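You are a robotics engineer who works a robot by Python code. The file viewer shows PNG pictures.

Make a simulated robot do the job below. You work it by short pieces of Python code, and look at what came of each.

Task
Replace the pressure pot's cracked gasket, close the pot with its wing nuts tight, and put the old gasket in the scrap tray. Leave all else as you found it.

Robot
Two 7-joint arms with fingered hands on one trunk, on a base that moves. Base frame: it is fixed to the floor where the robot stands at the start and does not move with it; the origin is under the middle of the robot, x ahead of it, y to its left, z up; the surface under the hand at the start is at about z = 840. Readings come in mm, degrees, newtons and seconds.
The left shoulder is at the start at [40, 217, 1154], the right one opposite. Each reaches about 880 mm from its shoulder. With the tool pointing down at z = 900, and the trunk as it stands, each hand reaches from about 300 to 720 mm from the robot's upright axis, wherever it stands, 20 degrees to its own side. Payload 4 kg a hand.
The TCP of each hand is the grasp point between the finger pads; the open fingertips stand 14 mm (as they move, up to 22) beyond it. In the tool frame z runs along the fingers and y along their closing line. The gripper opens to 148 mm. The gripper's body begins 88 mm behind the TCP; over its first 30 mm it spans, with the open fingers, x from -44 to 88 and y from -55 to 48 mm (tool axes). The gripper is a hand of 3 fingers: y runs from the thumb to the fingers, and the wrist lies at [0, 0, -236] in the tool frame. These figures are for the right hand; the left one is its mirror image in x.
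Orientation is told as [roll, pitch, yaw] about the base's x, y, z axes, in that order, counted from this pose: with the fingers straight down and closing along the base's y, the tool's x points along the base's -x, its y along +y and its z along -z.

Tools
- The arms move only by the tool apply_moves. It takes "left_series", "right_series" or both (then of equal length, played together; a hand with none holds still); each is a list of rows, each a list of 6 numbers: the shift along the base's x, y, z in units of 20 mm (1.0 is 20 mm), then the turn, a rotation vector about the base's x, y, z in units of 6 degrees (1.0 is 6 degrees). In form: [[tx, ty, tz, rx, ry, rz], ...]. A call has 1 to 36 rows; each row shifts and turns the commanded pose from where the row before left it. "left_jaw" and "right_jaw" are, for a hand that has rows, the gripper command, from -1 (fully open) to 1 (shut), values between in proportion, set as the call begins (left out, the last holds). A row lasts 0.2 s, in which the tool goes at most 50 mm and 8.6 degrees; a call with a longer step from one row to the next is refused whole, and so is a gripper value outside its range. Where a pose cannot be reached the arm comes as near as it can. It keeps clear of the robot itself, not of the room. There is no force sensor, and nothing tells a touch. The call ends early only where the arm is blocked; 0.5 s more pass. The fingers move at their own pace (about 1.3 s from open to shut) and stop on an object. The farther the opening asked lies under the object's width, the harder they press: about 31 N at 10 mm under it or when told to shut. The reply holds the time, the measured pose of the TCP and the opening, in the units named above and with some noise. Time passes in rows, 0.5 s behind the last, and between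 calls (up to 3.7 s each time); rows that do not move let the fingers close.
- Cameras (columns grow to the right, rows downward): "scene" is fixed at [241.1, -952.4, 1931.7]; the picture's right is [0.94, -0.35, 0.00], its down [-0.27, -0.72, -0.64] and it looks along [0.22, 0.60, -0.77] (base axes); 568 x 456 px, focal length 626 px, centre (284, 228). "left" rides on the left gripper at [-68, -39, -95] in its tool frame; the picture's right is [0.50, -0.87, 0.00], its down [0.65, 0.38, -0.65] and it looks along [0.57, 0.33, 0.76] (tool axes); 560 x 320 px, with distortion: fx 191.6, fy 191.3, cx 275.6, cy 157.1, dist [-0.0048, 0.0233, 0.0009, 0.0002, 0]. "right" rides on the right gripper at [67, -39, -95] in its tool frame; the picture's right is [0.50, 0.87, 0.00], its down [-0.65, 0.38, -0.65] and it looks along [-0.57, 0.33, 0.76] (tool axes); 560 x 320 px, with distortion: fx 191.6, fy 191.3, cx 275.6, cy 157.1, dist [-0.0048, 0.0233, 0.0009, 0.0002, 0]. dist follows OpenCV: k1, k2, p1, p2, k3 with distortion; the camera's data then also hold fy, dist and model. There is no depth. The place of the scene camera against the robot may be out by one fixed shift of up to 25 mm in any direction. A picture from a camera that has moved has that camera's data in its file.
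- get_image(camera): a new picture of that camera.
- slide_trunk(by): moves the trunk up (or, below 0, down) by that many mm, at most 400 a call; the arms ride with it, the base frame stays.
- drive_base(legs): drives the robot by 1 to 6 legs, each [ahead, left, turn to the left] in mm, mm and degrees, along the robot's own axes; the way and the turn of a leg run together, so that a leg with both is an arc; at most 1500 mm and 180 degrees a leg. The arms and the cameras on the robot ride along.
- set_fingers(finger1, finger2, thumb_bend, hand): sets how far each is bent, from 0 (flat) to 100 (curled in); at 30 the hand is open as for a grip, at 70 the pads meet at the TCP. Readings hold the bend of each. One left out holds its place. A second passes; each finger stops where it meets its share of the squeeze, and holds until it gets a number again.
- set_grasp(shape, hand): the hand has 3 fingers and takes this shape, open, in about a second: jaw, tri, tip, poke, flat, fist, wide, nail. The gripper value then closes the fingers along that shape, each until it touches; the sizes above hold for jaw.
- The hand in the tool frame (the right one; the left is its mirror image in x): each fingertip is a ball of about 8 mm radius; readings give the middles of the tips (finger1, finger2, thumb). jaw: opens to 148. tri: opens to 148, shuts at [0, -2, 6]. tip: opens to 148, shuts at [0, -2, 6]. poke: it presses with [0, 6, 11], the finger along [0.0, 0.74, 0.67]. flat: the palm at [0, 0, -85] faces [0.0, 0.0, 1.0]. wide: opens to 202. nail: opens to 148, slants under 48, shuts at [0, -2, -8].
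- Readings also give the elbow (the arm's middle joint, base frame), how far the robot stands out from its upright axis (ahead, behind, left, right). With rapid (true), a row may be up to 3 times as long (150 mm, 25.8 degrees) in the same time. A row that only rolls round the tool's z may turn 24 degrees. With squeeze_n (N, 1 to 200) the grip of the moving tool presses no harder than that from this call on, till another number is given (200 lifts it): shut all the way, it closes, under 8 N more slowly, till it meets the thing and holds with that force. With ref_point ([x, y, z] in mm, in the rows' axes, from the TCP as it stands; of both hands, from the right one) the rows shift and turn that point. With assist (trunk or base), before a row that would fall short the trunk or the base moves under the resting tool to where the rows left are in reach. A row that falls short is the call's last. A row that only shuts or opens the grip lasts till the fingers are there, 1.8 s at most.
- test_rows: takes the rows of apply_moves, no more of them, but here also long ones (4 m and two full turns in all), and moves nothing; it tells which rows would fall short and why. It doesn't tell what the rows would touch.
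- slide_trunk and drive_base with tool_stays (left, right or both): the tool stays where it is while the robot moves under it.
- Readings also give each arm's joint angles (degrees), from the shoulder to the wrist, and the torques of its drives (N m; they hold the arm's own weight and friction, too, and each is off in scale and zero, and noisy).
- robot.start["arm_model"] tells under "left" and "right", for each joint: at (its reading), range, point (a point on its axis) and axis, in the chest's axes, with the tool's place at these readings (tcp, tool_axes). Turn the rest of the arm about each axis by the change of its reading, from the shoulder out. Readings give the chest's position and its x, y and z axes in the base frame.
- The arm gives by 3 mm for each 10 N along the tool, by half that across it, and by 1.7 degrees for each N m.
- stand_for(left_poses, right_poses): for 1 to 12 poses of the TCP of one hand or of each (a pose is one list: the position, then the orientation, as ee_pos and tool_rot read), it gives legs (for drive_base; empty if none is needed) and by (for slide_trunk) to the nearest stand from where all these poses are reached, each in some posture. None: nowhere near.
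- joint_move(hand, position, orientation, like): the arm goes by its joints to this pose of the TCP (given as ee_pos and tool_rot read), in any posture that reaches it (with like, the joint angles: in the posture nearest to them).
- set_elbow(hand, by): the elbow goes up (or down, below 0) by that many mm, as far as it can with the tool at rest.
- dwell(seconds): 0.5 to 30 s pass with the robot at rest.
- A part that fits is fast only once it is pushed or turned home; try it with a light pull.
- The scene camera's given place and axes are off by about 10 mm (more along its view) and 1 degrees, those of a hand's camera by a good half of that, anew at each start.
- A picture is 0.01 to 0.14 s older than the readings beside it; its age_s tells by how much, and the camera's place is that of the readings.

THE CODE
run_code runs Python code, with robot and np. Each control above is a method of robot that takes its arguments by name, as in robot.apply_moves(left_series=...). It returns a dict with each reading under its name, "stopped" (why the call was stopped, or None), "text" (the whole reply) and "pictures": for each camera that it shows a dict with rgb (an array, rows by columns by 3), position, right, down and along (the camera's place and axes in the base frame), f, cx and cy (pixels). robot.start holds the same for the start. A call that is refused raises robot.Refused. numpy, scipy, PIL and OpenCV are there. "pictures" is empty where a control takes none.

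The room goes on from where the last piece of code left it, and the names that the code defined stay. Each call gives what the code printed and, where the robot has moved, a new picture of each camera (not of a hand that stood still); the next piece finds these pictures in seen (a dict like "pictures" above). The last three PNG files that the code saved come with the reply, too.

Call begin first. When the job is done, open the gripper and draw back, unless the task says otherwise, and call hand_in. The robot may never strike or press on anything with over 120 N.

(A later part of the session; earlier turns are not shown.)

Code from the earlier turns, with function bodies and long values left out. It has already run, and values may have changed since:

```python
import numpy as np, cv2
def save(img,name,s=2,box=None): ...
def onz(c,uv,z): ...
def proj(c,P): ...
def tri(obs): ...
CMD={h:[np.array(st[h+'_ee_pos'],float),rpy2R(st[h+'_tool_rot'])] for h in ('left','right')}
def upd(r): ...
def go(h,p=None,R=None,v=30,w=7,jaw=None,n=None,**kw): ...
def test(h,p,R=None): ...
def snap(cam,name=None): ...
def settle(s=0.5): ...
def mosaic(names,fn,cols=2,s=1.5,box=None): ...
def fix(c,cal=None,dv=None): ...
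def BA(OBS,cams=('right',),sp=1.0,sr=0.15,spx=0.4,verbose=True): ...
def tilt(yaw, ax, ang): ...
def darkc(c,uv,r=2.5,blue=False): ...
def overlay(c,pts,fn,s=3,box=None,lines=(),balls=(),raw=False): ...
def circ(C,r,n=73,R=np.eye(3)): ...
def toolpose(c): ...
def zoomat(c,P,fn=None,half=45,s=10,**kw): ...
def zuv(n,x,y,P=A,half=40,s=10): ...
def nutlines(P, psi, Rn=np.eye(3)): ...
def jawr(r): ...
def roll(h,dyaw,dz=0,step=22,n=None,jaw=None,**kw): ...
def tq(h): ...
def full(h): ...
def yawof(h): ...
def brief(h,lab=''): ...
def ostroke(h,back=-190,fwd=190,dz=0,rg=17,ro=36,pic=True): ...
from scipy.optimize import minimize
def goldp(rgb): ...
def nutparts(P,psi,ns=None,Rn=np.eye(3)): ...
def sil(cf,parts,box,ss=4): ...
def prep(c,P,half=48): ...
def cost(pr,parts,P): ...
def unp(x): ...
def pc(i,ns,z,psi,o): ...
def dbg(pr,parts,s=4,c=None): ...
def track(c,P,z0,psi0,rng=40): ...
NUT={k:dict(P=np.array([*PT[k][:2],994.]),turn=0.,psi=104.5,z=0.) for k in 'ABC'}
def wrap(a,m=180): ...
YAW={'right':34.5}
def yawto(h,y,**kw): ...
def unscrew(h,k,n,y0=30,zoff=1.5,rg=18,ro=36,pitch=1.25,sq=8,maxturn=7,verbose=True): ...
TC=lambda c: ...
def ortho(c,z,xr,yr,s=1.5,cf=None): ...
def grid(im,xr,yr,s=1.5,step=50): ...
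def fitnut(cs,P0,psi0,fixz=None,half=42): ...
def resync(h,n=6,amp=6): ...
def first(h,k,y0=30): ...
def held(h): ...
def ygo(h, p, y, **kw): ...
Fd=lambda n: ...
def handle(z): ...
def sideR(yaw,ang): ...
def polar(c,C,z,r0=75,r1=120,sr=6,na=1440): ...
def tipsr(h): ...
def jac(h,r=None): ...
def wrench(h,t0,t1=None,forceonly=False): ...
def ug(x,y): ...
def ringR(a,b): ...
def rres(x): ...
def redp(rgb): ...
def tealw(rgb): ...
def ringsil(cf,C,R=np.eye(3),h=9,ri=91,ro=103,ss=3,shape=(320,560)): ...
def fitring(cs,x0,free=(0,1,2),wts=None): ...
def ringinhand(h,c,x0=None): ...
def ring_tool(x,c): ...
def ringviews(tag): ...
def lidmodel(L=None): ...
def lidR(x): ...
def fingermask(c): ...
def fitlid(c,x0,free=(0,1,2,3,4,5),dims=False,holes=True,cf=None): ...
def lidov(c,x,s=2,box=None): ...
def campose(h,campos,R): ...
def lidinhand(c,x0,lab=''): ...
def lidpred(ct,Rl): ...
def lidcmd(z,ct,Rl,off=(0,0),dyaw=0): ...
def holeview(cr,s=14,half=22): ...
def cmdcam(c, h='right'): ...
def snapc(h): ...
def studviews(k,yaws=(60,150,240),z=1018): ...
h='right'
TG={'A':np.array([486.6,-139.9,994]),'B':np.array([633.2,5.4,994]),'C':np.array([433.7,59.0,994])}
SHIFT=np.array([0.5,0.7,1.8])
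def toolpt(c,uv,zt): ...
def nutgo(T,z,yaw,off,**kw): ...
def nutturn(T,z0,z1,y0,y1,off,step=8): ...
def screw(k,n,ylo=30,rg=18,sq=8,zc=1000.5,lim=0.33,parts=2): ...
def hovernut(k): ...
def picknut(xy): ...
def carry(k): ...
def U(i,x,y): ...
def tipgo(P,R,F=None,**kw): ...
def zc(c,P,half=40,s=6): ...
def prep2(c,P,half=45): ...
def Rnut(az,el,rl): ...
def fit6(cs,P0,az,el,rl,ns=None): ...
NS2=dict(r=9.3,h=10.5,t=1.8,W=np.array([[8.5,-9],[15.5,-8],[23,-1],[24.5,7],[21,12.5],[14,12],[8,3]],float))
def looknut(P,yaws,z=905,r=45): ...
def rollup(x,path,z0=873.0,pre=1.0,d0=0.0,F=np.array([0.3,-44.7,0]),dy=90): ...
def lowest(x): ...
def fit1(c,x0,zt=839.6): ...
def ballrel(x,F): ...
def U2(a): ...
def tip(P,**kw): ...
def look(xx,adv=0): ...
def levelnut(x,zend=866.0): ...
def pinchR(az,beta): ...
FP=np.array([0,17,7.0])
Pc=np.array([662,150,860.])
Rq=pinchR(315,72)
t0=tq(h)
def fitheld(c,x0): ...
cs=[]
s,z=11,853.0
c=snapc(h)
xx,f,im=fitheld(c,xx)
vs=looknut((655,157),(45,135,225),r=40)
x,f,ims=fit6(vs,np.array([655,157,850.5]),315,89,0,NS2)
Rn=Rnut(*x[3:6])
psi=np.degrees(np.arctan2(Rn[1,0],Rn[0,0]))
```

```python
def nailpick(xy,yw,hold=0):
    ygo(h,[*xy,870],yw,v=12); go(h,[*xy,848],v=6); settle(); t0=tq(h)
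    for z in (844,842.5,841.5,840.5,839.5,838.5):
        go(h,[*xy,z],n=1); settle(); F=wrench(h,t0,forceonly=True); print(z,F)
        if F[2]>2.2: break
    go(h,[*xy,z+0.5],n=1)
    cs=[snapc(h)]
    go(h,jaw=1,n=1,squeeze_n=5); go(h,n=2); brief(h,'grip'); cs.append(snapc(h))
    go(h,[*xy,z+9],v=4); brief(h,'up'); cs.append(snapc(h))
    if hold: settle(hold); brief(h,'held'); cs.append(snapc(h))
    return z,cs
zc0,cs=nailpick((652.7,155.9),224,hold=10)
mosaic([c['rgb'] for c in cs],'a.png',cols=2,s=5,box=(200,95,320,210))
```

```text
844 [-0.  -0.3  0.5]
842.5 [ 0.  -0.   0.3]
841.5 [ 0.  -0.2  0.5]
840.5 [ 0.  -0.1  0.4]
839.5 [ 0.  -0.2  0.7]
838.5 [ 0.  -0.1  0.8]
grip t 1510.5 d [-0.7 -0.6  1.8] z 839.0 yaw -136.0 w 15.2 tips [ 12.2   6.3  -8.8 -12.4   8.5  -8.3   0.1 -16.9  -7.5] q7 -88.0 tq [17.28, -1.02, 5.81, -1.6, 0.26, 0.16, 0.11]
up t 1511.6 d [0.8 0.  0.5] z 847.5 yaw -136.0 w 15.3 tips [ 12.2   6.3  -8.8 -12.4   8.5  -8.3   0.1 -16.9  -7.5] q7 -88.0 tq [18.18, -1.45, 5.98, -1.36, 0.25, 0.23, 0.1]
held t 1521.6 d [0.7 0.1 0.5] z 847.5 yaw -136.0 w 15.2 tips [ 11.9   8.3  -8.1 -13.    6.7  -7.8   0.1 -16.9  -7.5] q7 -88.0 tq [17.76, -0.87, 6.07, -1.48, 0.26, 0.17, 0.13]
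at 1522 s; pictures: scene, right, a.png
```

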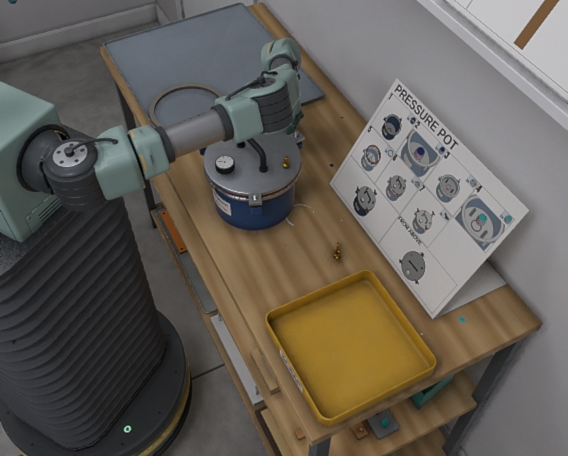

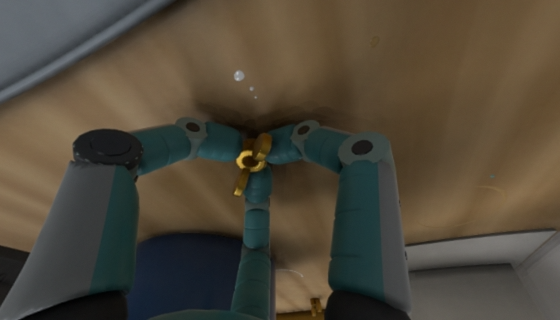

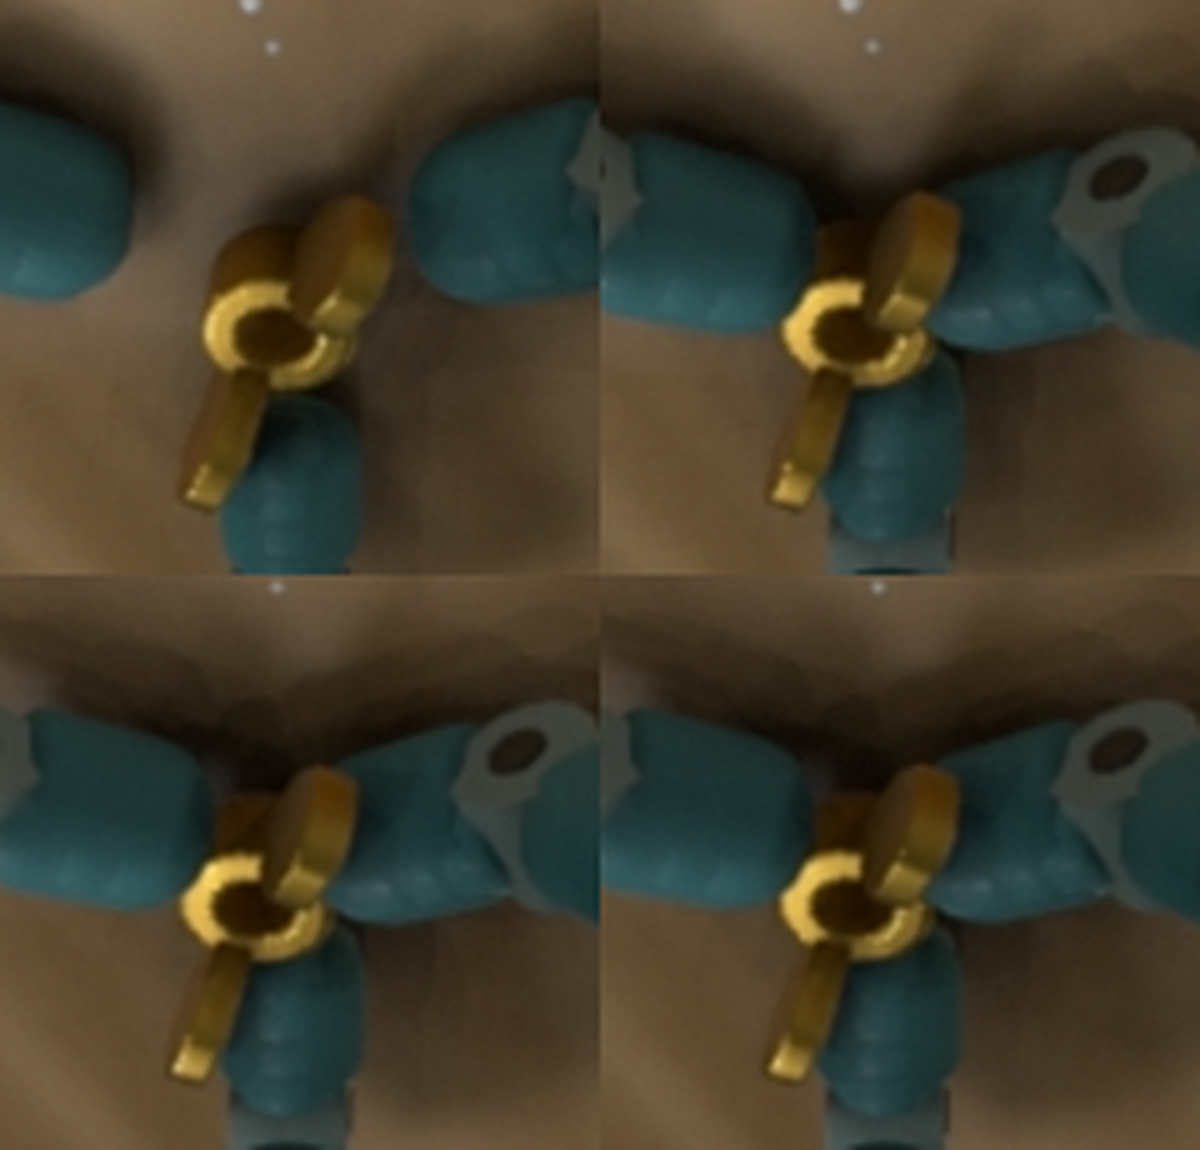

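```python
print('nut top in tool',toolpt(cs[-1],(251.6-.4,161.6-.4),-11.3))
go(h,[652.7,155.9,1025],v=20); brief(h)
T=TG['B']+SHIFT
go(h,[T[0],T[1],1025],v=20); go(h,[T[0],T[1],1018],v=5); settle(); brief(h); hv=[snapc(h)]
yawto(h,134,step=12); settle(); brief(h); hv.append(snapc(h))
def studzoom(hv,T):
    ims=[]
    for c in hv:
        cf=cmdcam(c); u,v=proj(cf,[T[0],T[1],993.5])[0]; u0,v0=int(u)-20,int(v)-18
        im=cv2.resize(c['rgb'][v0:v0+70,u0:u0+40],None,fx=14,fy=14,interpolation=cv2.INTER_CUBIC).copy()
        q=((proj(cf,circ([T[0],T[1],993.5],3.2,25))-[u0,v0]+.5)*14).astype(np.int32); cv2.polylines(im,[q],True,(255,0,0),1); ims.append(im); print(u0,v0,(np.array([u,v])-[u0,v0]+.5)*14)
    mosaic(ims,'a.png',cols=len(ims),s=1)
studzoom(hv,T)
```

```text
nut top in tool [ -1.5  -2.  -11.3]
 t 1524.0 d [ 0.8  1.5 -1.5] z 1025.0 yaw -136.0 w 15.0 tips [ 11.9   8.3  -8.1 -13.    6.7  -7.8   0.1 -16.9  -7.5] q7 -98.9 tq [17.78, -2.82, 5.65, -2.36, 0.28, 0.25, 0.07]
 t 1527.5 d [ 0.4 -0.2 -0.6] z 1018.0 yaw -136.0 w 15.6 tips [ 11.9   8.3  -8.1 -13.    6.7  -7.8   0.1 -16.9  -7.5] q7 -97.6 tq [12.68, -7.06, 6.93, -2.08, 0.25, 0.17, 0.12]
 t 1530.6 d [-0.3 -1.   0.9] z 1018.0 yaw 134.0 w 15.5 tips [ 12.2   7.8  -7.8 -12.8   7.8  -8.2   0.1 -16.9  -7.5] q7 -9.3 tq [12.83, -6.52, 7.05, -1.5, 0.21, 0.15, 0.11]
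238 110 [297.5 269.6]
238 110 [297.5 269.6]
at 1531 s; pictures: scene, right, a.png
```

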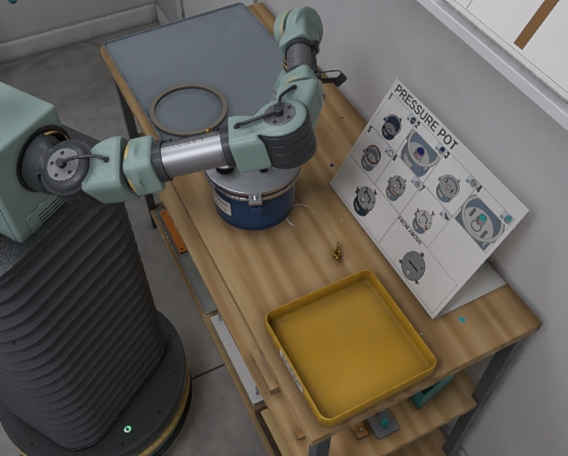

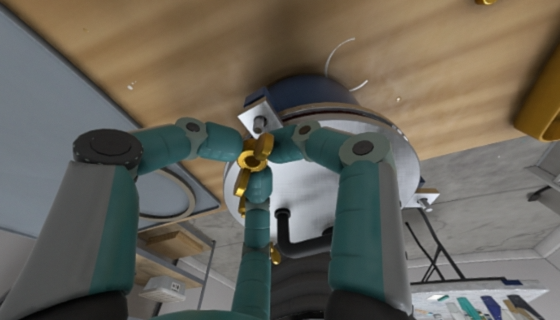

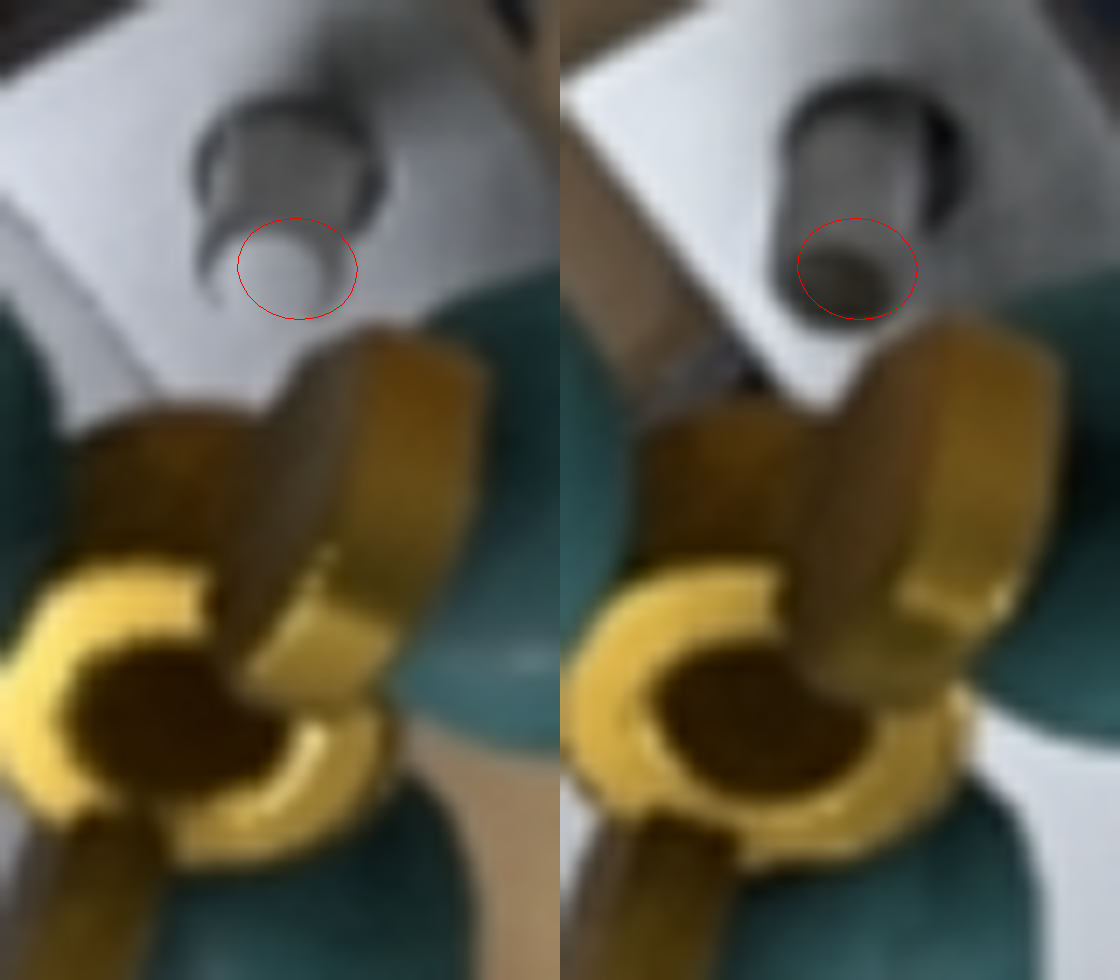

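```python
def studtri(hv,pts,u0=238,v0=110):
    obs=[(cmdcam(c),(u0+p[0]/14-.5,v0+p[1]/14-.5)) for c,p in zip(hv,pts)]
    for cf,uv in obs: print('  ',onz(cf,uv,994.5))
    p,e=tri(obs); print(p,e); return np.mean([onz(cf,uv,994.5) for cf,uv in obs],0),p
m,p3=studtri(hv,[(270,278),(278,285)])
for q in ((185,718),(205,718)): print(toolpt(hv[1],(238+q[0]/14-.5,110+q[1]/14-.5),-11.3))
T=np.r_[(m[:2]+p3[:2])/2,0]; off=np.array([-1.2,-1.7]); print(T)
yawto(h,228,step=12)
nutgo(T,998,228,off,v=5); settle(); t0=tq(h); cs=[snapc(h)]; brief(h)
for z in (995,992.5,990,988,986.5,985):
    nutgo(T,z,228,off,n=1); F=wrench(h,t0,forceonly=True); cs.append(snapc(h)); brief(h,str(F))
    if F[2]>2.8: break
mosaic([c['rgb'] for c in cs],'a.png',cols=4,s=4,box=(210,115,300,205))
```

```text
[632.4   6.6 994.5]
   [633.7   7.1 994.5]
[633.    7.  994.6] [0.6 0.6]
[ -1.4  -2.4 -11.3]
[ -0.9  -1.6 -11.3]
[633.    6.9   0. ]
 t 1534.7 d [1.8 0.5 0.9] z 998.0 yaw -132.0 w 14.8 tips [ 13.1   8.3  -8.1 -12.8   7.7  -7.7   0.1 -16.9  -7.5] q7 -100.0 tq [12.74, -6.99, 6.96, -1.72, 0.26, 0.18, 0.12]
[-0.3 -0.3  1.3] t 1535.4 d [ 0.5  0.2 -0.3] z 995.0 yaw -132.0 w 15.4 tips [ 12.    7.6  -8.3 -12.3   8.   -8.2   0.1 -16.9  -7.5] q7 -99.6 tq [12.14, -6.02, 6.9, -1.43, 0.23, 0.07, 0.16]
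[-0.5 -0.2  3.7] t 1536.1 d [1.3 0.9 1.8] z 992.5 yaw -132.0 w 15.6 tips [ 12.    7.6  -8.3 -12.6   7.8  -9.2   0.1 -16.9  -7.5] q7 -99.7 tq [11.1, -6.76, 5.94, -1.75, 0.18, 0.08, 0.12]
at 1536 s; pictures: scene, right, a.png
```

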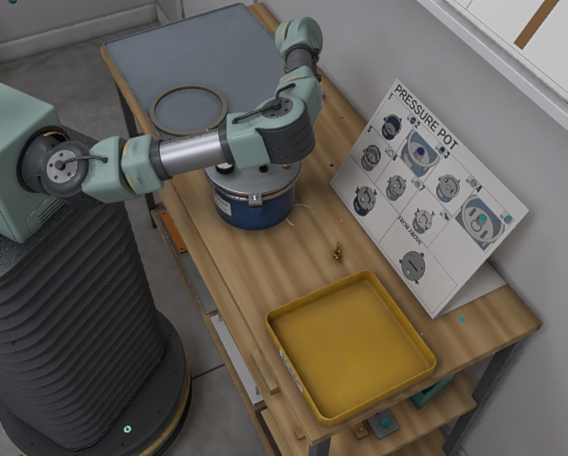

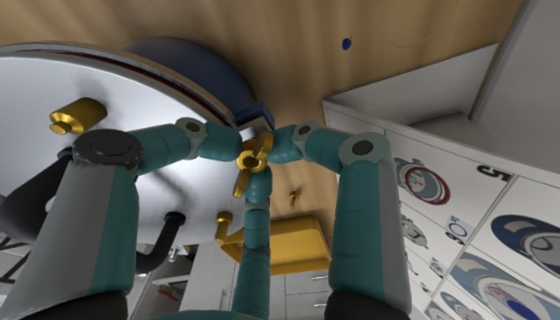

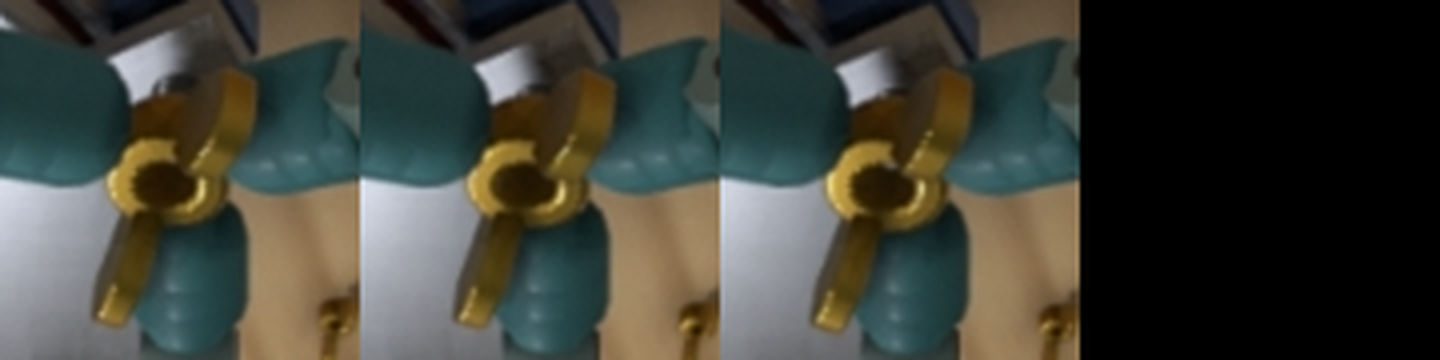

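```python
nutgo(T,997,228,off,n=1); nutgo(T,1006,228,off,v=4); settle(); cs.append(snapc(h))
ims=[]
for c in (cs[0],cs[2],cs[3]):
    cf=cmdcam(c); u0,v0=234,122; im=cv2.resize(c['rgb'][v0:v0+54,u0:u0+38],None,fx=14,fy=14,interpolation=cv2.INTER_CUBIC).copy()
    p,R=c['cmd']; n0=p+R@[off[0],off[1],0]
    for L,col in ((circ([T[0],T[1],994.6],3.2,25),(255,0,0)),(circ([T[0],T[1],984],5,25),(255,0,255)),(circ(n0+[0,0,11.3],4.5,25),(0,255,0)),(circ(n0+[0,0,1],9.2,25),(0,255,255))):
        q=((proj(cf,L)-[u0,v0]+.5)*14).astype(np.int32); cv2.polylines(im,[q],True,col,1)
    ims.append(im)
mosaic(ims,'a.png',cols=3,s=1)
```

```text
at 1539 s; pictures: scene, right, a.png
```

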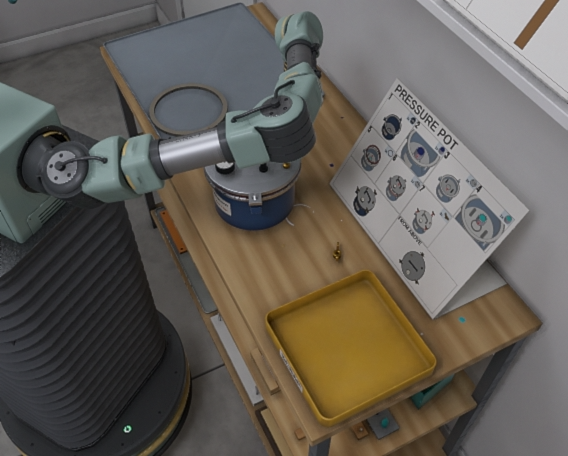

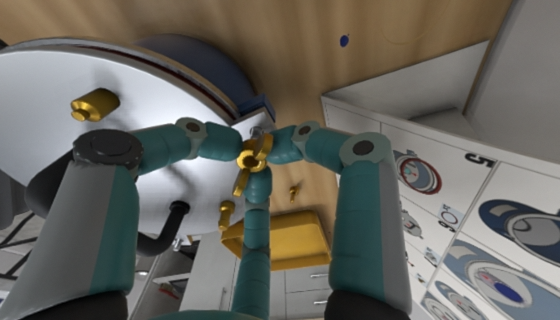

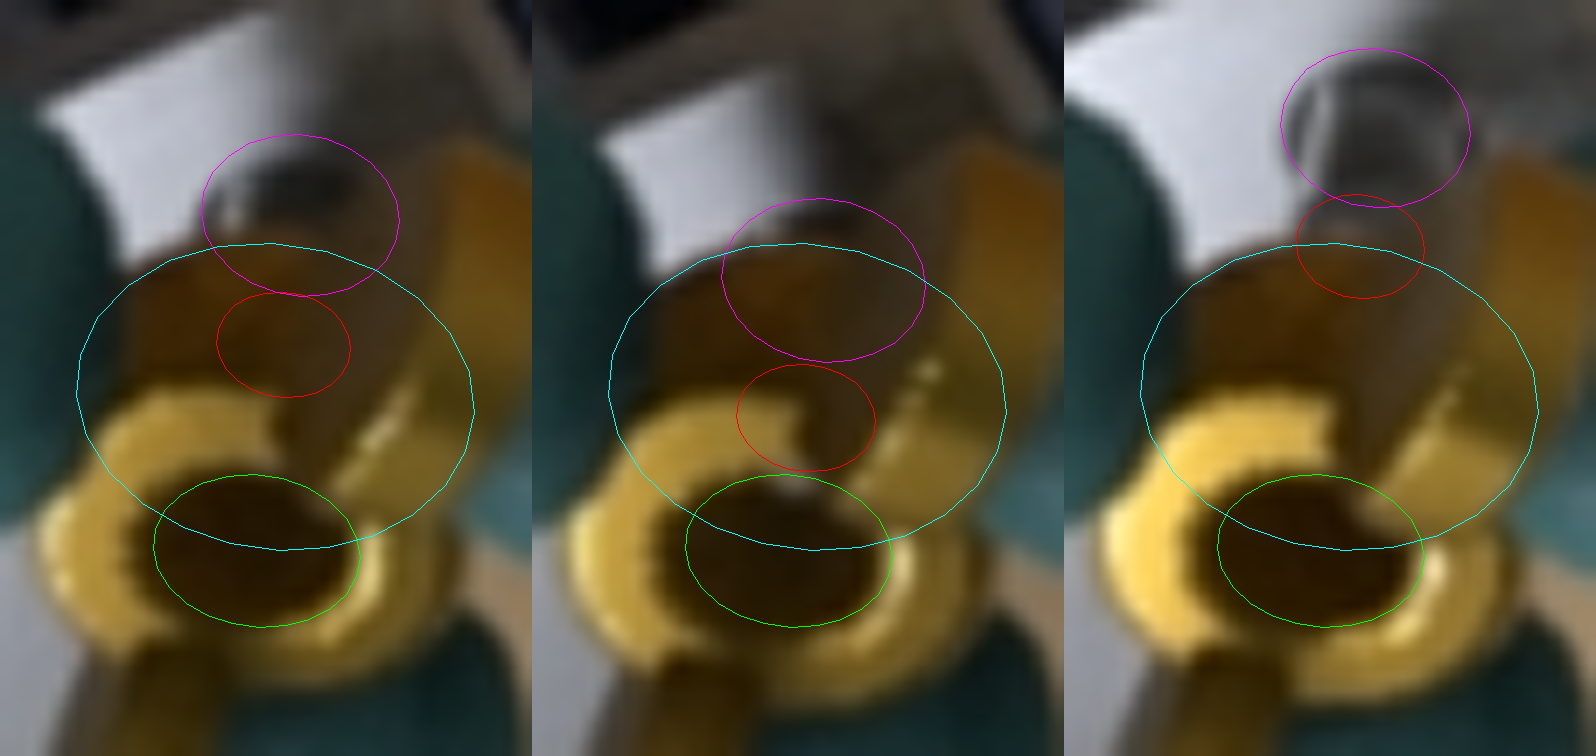

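```python
off=np.array([-1.2,-1.7])-0.8*np.array([0.5,0.87])
def insert(T,yw,off,ztop=992.5,zs=(990,988,986.5,985,984)):
    nutgo(T,ztop+4,yw,off,v=4); settle(); t0=tq(h); cs=[]
    nutgo(T,ztop,yw,off,v=2); F=wrench(h,t0,forceonly=True); print('top',F); cs.append(snapc(h))
    if F[2]>2:
        for rr in (0.7,1.3):
            for a in range(0,360,60):
                T2=T+rr*U2(a); nutgo(T2,ztop,yw,off,n=1); F=wrench(h,t0,forceonly=True); print('  search',rr,a,F)
                if F[2]<1.6: break
            if F[2]<1.6: T=T2; break
        cs.append(snapc(h))
        if F[2]>=1.6: return T,cs,False
    for z in zs:
        nutgo(T,z,yw,off,n=1); F=wrench(h,t0,forceonly=True); cs.append(snapc(h)); brief(h,str(F))
        if F[2]>2.8: break
    return T,cs,True
T2,cs,ok=insert(T,228,off)
mosaic([c['rgb'] for c in cs],'a.png',cols=4,s=4,box=(210,115,300,205))
```

```text
top [-0.1 -1.4  1.1]
[-0.7 -0.8  1.1] t 1541.8 d [-0.2 -1.1  0. ] z 990.0 yaw -132.0 w 15.9 tips [ 12.    7.7  -9.7 -13.3   7.4  -7.9  -0.9 -17.4  -8.6] q7 -99.3 tq [12.37, -6.18, 7.12, -1.63, 0.19, -0.05, 0.17]
[-0.4 -0.7  0.9] t 1542.4 d [ 0.3 -0.1  0.4] z 988.0 yaw -132.0 w 15.9 tips [ 12.    7.7  -9.7 -13.3   7.4  -7.9  -0.9 -17.4  -8.6] q7 -99.1 tq [12.39, -6.07, 7.18, -1.39, 0.21, 0.0, 0.17]
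[-0.3 -0.9  0.8] t 1542.8 d [-0.2  0.6  0.1] z 986.5 yaw -132.0 w 15.9 tips [ 12.    7.7  -9.7 -13.3   7.4  -7.9  -0.9 -17.4  -8.6] q7 -99.0 tq [12.52, -6.21, 7.27, -1.34, 0.27, -0.01, 0.17]
[-1.2 -1.   1.3] t 1543.2 d [-0.8 -1.4  0.5] z 985.0 yaw -132.0 w 15.8 tips [ 12.    7.7  -9.7 -13.3   7.4  -7.9  -0.9 -17.4  -8.6] q7 -99.0 tq [12.26, -6.01, 7.18, -2.06, 0.13, -0.16, 0.07]
[-1.1 -2.5  2.4] t 1543.6 d [-0.8 -1.2  1.2] z 984.0 yaw -132.0 w 15.9 tips [ 12.    7.7  -9.7 -13.3   7.4  -7.9  -0.9 -17.4  -8.6] q7 -98.9 tq [11.89, -7.32, 7.22, -1.55, 0.2, -0.3, 0.16]
at 1544 s; pictures: scene, right, a.png
```

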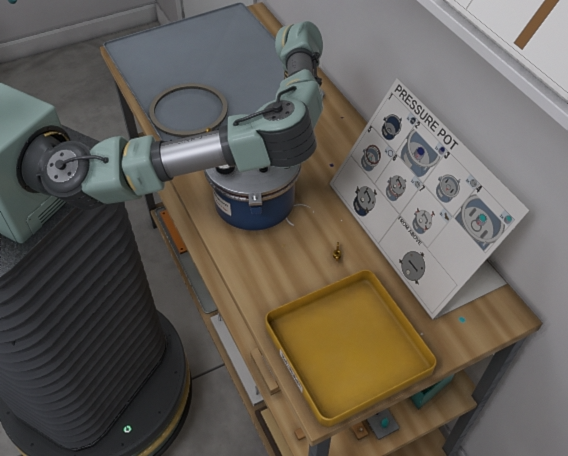

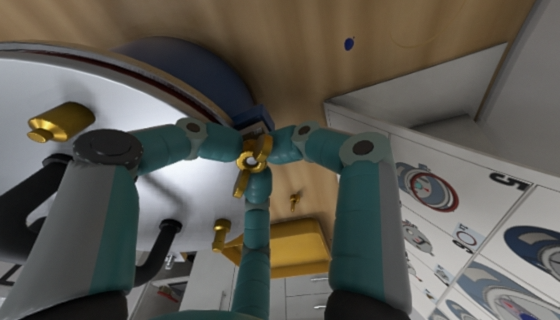

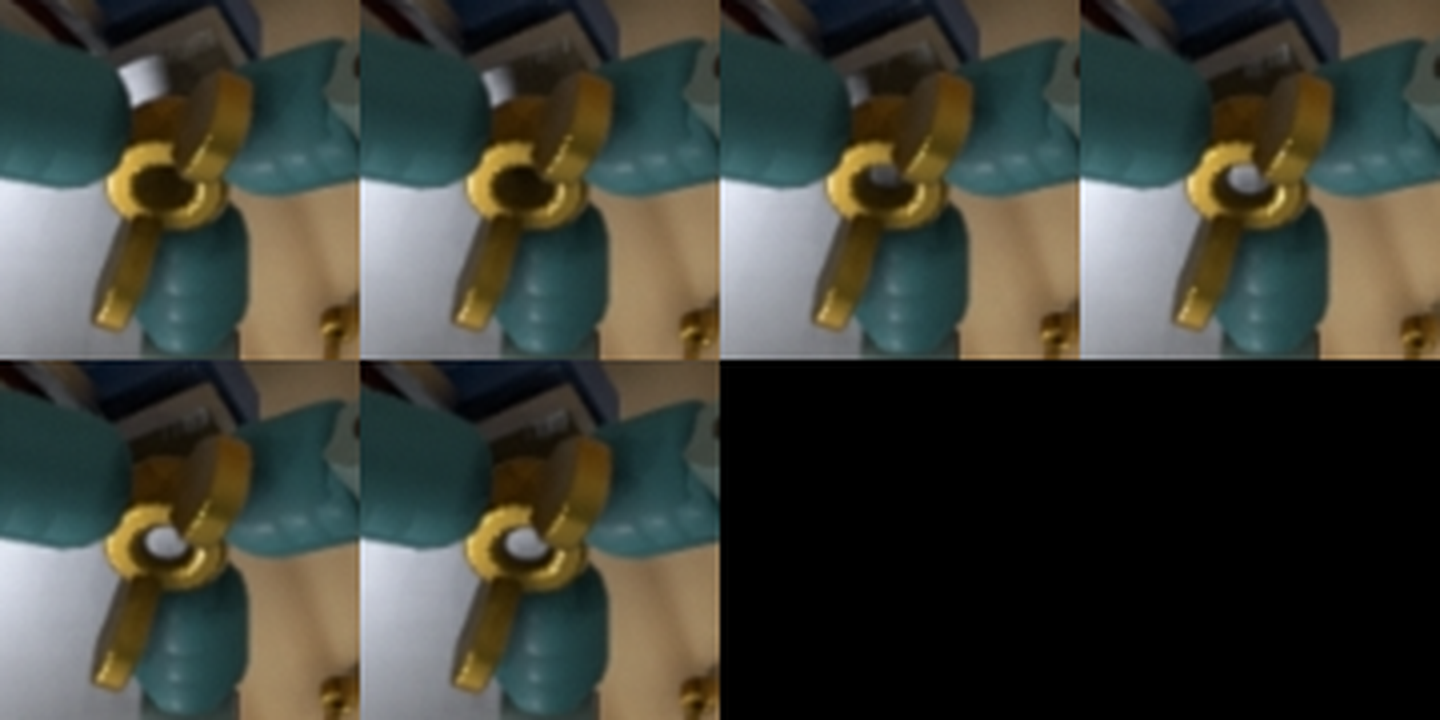

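```python
brief(h); print(CMD[h][0],YAW)
cs=[]; z=984.3
for y0,y1 in ((228,163),(163,98),(98,33)):
    r=nutturn(T2,z,z-0.22,y0,y1,off); z-=0.22; cs.append(snapc(h)); brief(h)
    if r['stopped']: break
mosaic([c['rgb'] for c in cs],'a.png',cols=3,s=4,box=(200,105,310,215))
```

```text
t 1543.6 d [-0.8 -1.2  1.2] z 984.0 yaw -132.0 w 15.9 tips [ 12.    7.7  -9.7 -13.3   7.4  -7.9  -0.9 -17.4  -8.6] q7 -98.9 tq [11.89, -7.32, 7.22, -1.55, 0.2, -0.3, 0.16]
[635.9   6.5 984. ] {'right': 228, 'left': np.float64(139.9)}
 t 1545.9 d [ 0.1 -0.2  1.7] z 984.1 yaw 163.0 w 15.7 tips [ 13.2   7.6  -8.3 -12.3   8.3  -8.9  -0.4 -16.   -9.4] q7 -34.4 tq [11.24, -5.85, 6.7, -1.19, 0.34, 0.08, 0.19]
 t 1548.4 d [-0.6 -0.3  2.7] z 983.9 yaw 98.0 w 15.3 tips [ 11.3   6.7  -8.  -11.3   8.   -8.4   0.3 -17.8  -8.5] q7 29.8 tq [11.47, -5.77, 6.67, -1.17, 0.38, 0.13, 0.2]
 t 1550.8 d [ 0.4 -0.7 -0. ] z 983.6 yaw 33.0 w 15.9 tips [ 11.9   7.3  -9.2 -12.1   7.2  -9.6  -0.5 -17.1  -7.8] q7 93.0 tq [11.57, -3.89, 6.9, -0.44, 0.61, 0.61, 0.2]
at 1551 s; pictures: scene, right, a.png
```

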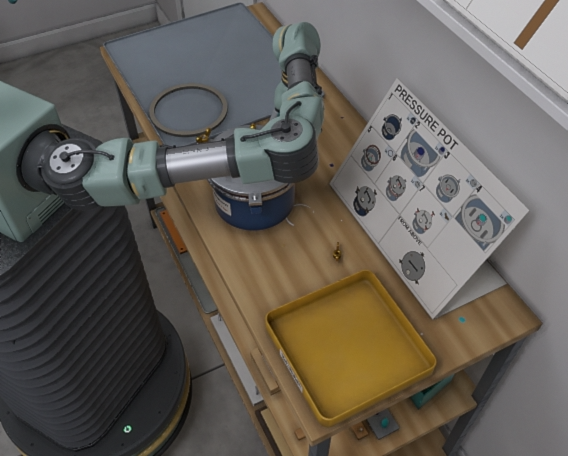

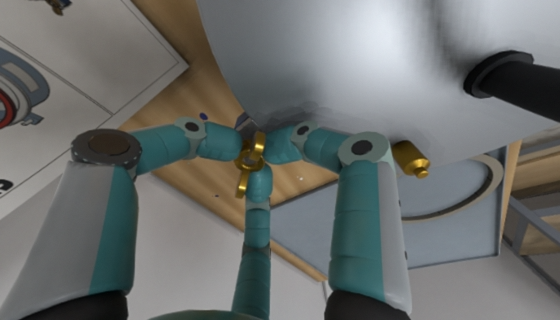

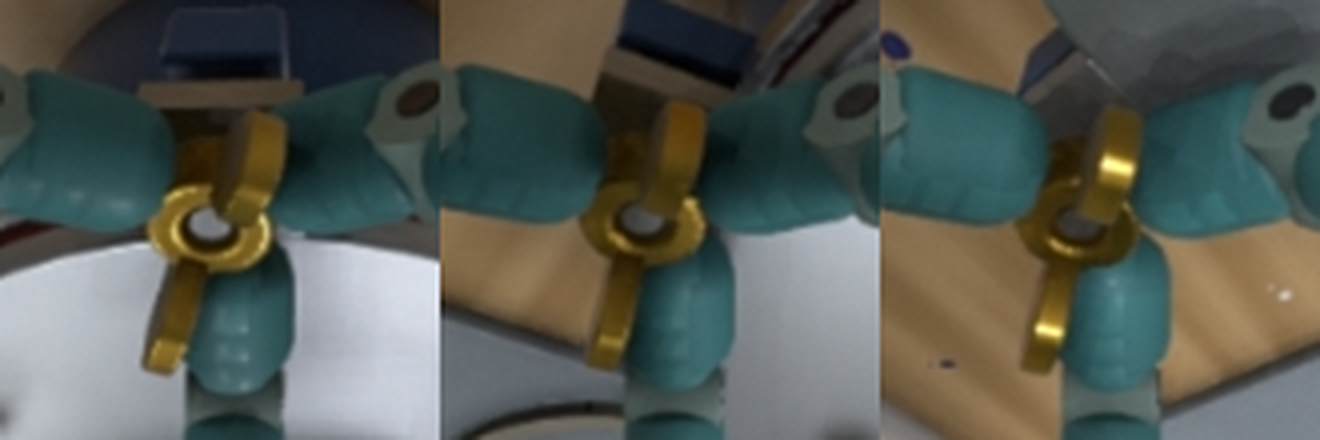

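```python
go(h,jaw=1-2*40/148,n=1); go(h,n=1); go(h,[632.8,6.3,1025],v=8)
r=upd(robot.set_grasp(shape='jaw',hand='right')); go(h,jaw=jawr(36),n=1,squeeze_n=8); go(h,n=2)
go(h,[632.8,6.3,1001],v=6); brief(h); c=snap(h)
NUT['B']=dict(P=np.array([632.8,6.3,994.]),turn=-190.,psi=40.,z=3)
x,f,im=track(c,NUT['B']['P'],3,40); print(x,f); NUT['B']['psi']=x[1]; save(im,'b.png',1)
if f<220: screw('B',3,zc=1000)
```

```text
t 1558.9 d [-0.1  0.3  0.5] z 1001.0 yaw 33.0 w 56.5 tips [ 30.7  17.7   5.5 -30.4  18.3   6.4   0.5 -35.7   5.8] q7 90.0 tq [12.27, -4.04, 7.17, -0.73, 0.23, 0.09, 0.15]
[ 1.5 41.5 -1.2] 112.97346802512058
turn t 1566.2 d [ 0.  -0.2  0.6] z 1000.0 yaw 125.7 w 18.9 tips [ 14.5   7.8   4.8 -14.3  11.    4.7   0.  -16.8   6.2] q7 -0.2 tq [11.92, -5.68, 7.3, -0.94, 0.35, 0.15, 0.17]
turn t 1568.1 d [-0.4  1.6 -0.1] z 1000.0 yaw 30.0 w 19.8 tips [ 15.4   9.1   4.8 -13.9  11.7   6.4   0.  -16.8   6.2] q7 93.4 tq [12.06, -3.87, 6.87, -1.37, 0.06, 0.21, 0.19]
   nut B turns -1.03 z -0.1 psi 42 (hand 30) lat -1.9 cost 127
turn t 1576.1 d [-0.5 -0.5  0.7] z 1000.0 yaw 126.0 w 19.6 tips [ 14.8   9.5   6.4 -16.    9.1   5.7   0.8 -18.3   5.3] q7 -0.3 tq [12.52, -5.75, 7.51, -1.46, -0.08, -0.2, 0.18]
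turn t 1578.2 d [-0.6 -0.2  0.6] z 1000.0 yaw 30.0 w 19.5 tips [ 14.8   9.5   6.4 -16.    9.1   5.7   0.8 -18.3   5.3] q7 93.6 tq [12.02, -2.95, 6.61, -1.67, -0.09, 0.43, 0.2]
   nut B turns -1.55 z -0.2 psi 33 (hand 30) lat -1.2 cost 113
turn t 1585.7 d [-0.7 -0.1  1.2] z 1000.0 yaw 121.4 w 20.0 tips [ 15.2   7.7   6.2 -16.    8.5   6.5  -0.1 -17.8   6.3] q7 4.2 tq [13.65, -6.7, 7.25, -1.98, 0.11, -0.27, 0.19]
turn t 1587.6 d [-1.3 -0.5  1.4] z 1000.0 yaw 30.0 w 21.9 tips [ 15.1   8.8   5.6 -16.2   9.5   5.9  -0.1 -18.2   5.1] q7 93.3 tq [12.02, -2.81, 6.59, -1.14, -0.02, 0.46, 0.2]
   nut B turns -2.04 z -0.9 psi 36 (hand 30) lat -1.3 cost 111
at 1589 s; pictures: scene, right, b.png, a.png
```

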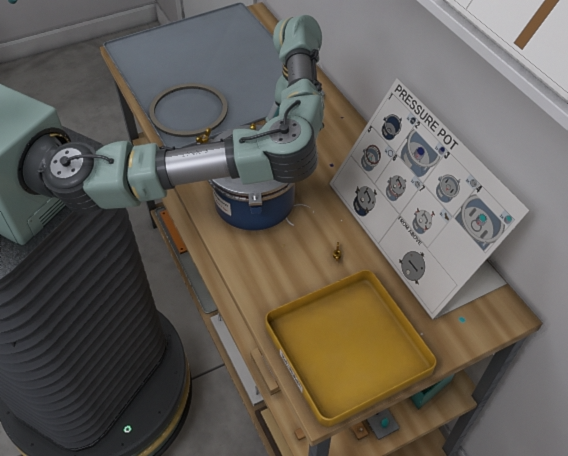

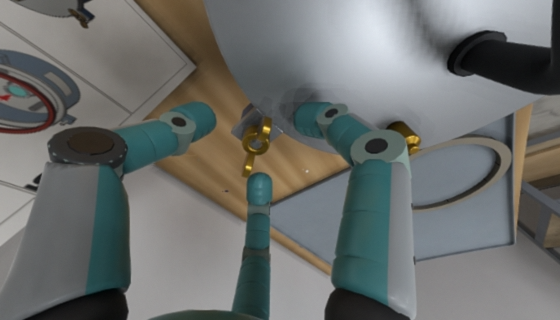

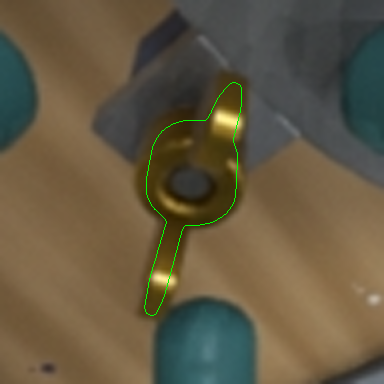

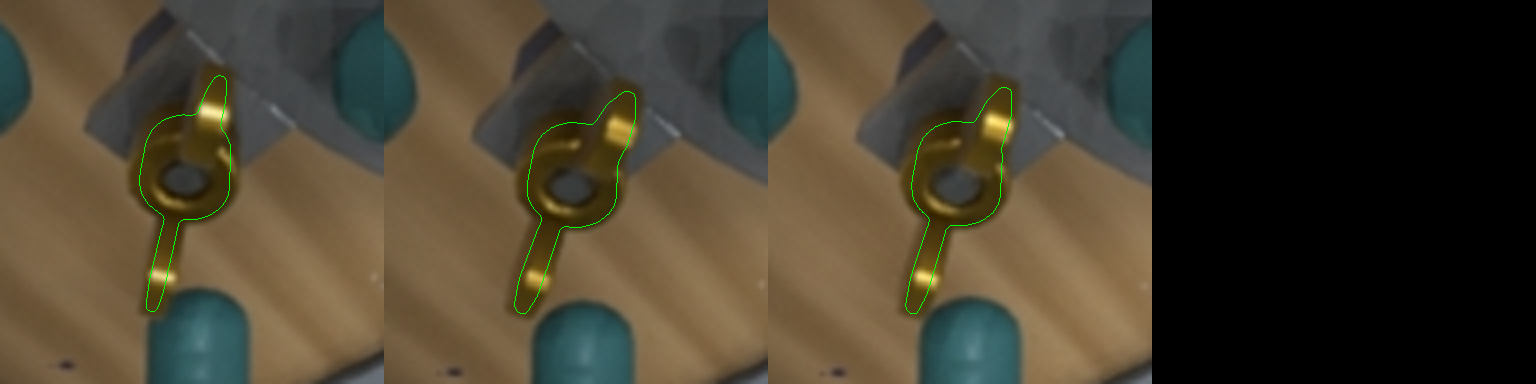

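```python
go(h,[632.8,6.3,1075],v=20); ygo(h,[632,-240,1075],63,v=30); go(h,[636,-242,915],v=25); brief(h)
vs=looknut((636,-242),(63,153),z=912,r=36)
x,f,ims=fit6(vs,np.array([636.5,-243,850.]),333,89,0,NS2); Rn=Rnut(*x[3:6]); psi=np.degrees(np.arctan2(Rn[1,0],Rn[0,0]))%180; print(x,f,'psi',psi,'axis',np.round(Rn[:,2],3).tolist()); mosaic(ims,'b.png',cols=3,s=1.3)
yawto(h,psi,step=15); r=upd(robot.set_grasp(shape='nail',hand='right')); go(h,jaw=1-2*38/148,n=1,squeeze_n=20); go(h,n=2); brief(h)
c=snapc(h); xr=(540,780); yr=(-400,-160); save(grid(ortho(c,875,xr,yr,3,cf=cmdcam(c)),xr,yr,3,step=20),'a.png',1)
```

```text
t 1595.4 d [ 1.  -0.8  1.4] z 915.0 yaw 63.0 w 57.6 tips [ 30.8  18.8   5.6 -31.   17.8   5.7   0.1 -35.4   4.8] q7 33.9 tq [4.71, -13.56, 6.74, -0.22, 0.29, 0.08, 0.14]
[ 636.8 -239.4  848.7  334.1   90.3    1.2] 114.03673506612017 psi 65.26634955994582 axis [-0.005, 0.003, 1.0]
 t 1605.8 d [-0.5 -0.8  0.8] z 912.0 yaw 65.3 w 37.8 tips [ 22.7  12.5  -9.2 -23.   14.1  -8.4   0.3 -27.6  -8.2] q7 33.3 tq [5.18, -8.44, 7.09, -0.16, 0.21, 0.15, 0.12]
at 1606 s; pictures: scene, right, b.png, a.png
```

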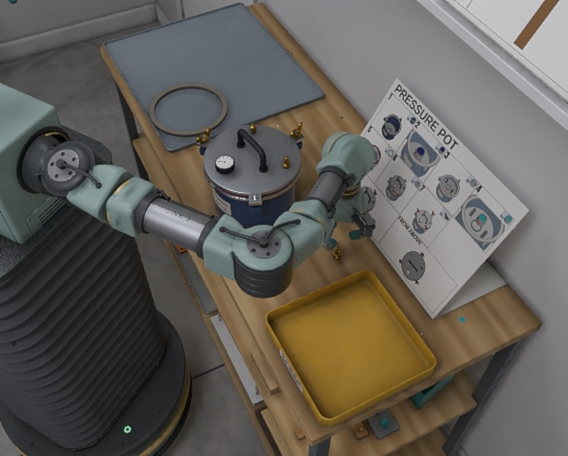

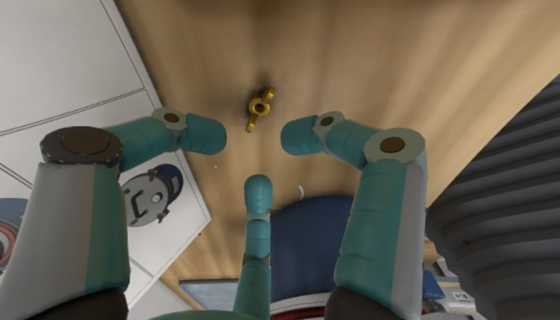

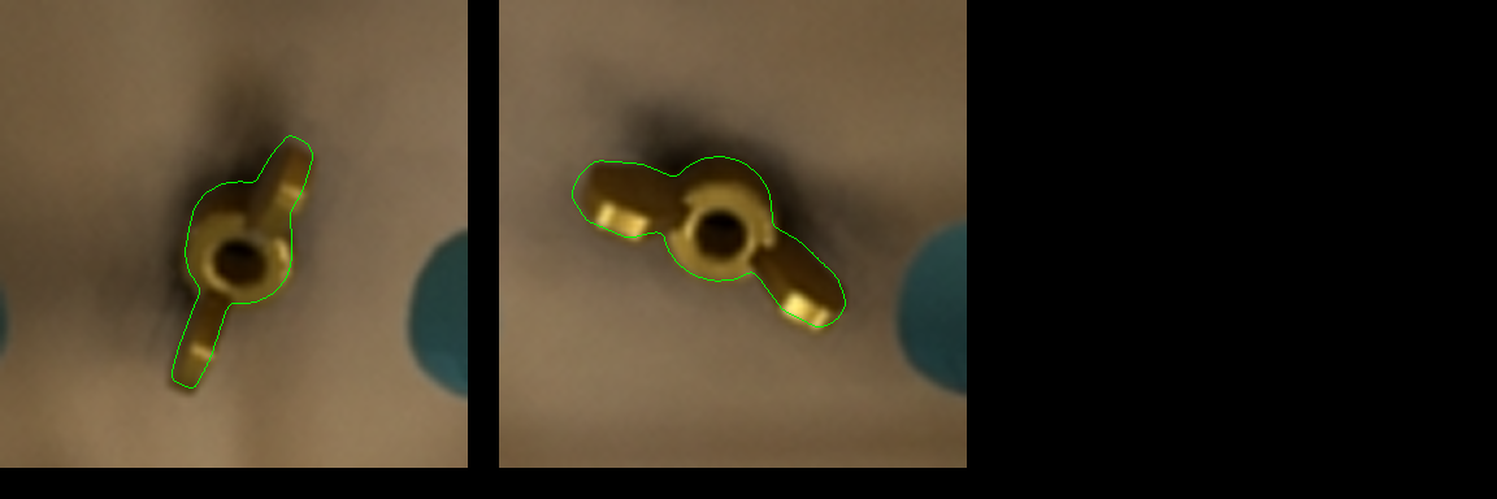

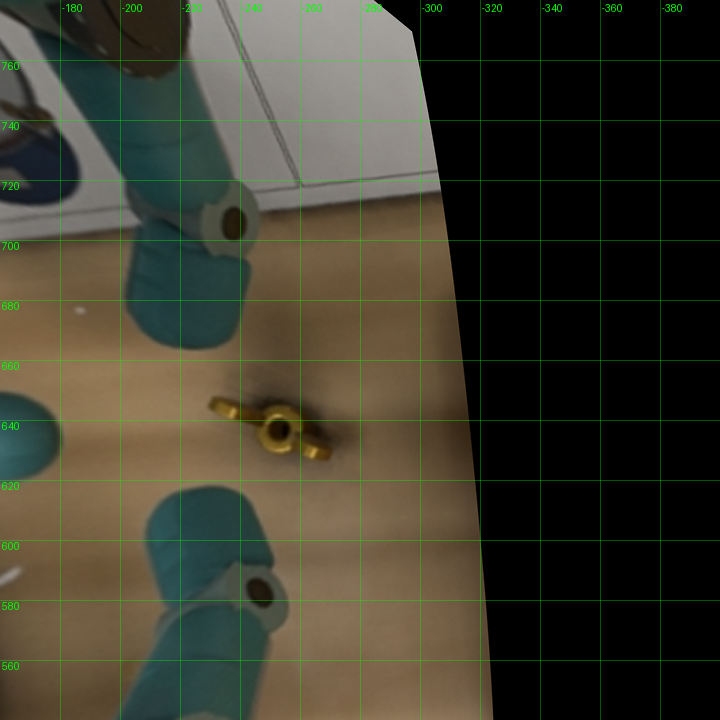

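```python
zc0,cs=nailpick((x[0],x[1]),psi,hold=4)
mosaic([c['rgb'] for c in cs],'a.png',cols=2,s=5,box=(200,95,320,210))
print(test(h,[487,-139.5,1030],[0,0,150]))
```

```text
844 [-0.   0.1  0.1]
842.5 [-0.  -0.1  0. ]
841.5 [0.1 0.  0.2]
840.5 [0.  0.  0.3]
839.5 [0.1 0.2 0.5]
838.5 [-0.1 -0.6  3.2]
grip t 1618.3 d [ 0.3 -1.2  0.5] z 839.0 yaw 65.3 w 17.6 tips [ 12.8   7.5  -8.5 -12.7   6.1  -9.2   0.7 -17.8  -8.9] q7 41.8 tq [4.67, -6.24, 6.21, -0.52, 0.35, 0.14, 0.12]
up t 1619.3 d [-0.  -1.3 -0.5] z 847.5 yaw 65.3 w 17.8 tips [ 13.1   6.9  -8.9 -11.8   7.4  -8.6   0.2 -17.7  -8.8] q7 40.9 tq [6.04, -5.95, 7.36, -0.07, 0.12, 0.25, 0.07]
held t 1623.3 d [ 0.1 -1.4 -0.4] z 847.5 yaw 65.3 w 15.8 tips [ 12.7   6.3  -8.5 -12.1   8.1  -7.6   0.2 -17.7  -8.8] q7 40.9 tq [5.53, -6.51, 7.04, -0.25, 0.2, 0.17, 0.12]
every row is in reach
right fingertips at the last pose, as now bent (base frame): [[495.0, -153.0, 1039.0], [473.0, -141.0, 1039.0], [496.0, -125.0, 1040.0]]
at 1623 s; pictures: scene, right, a.png
```

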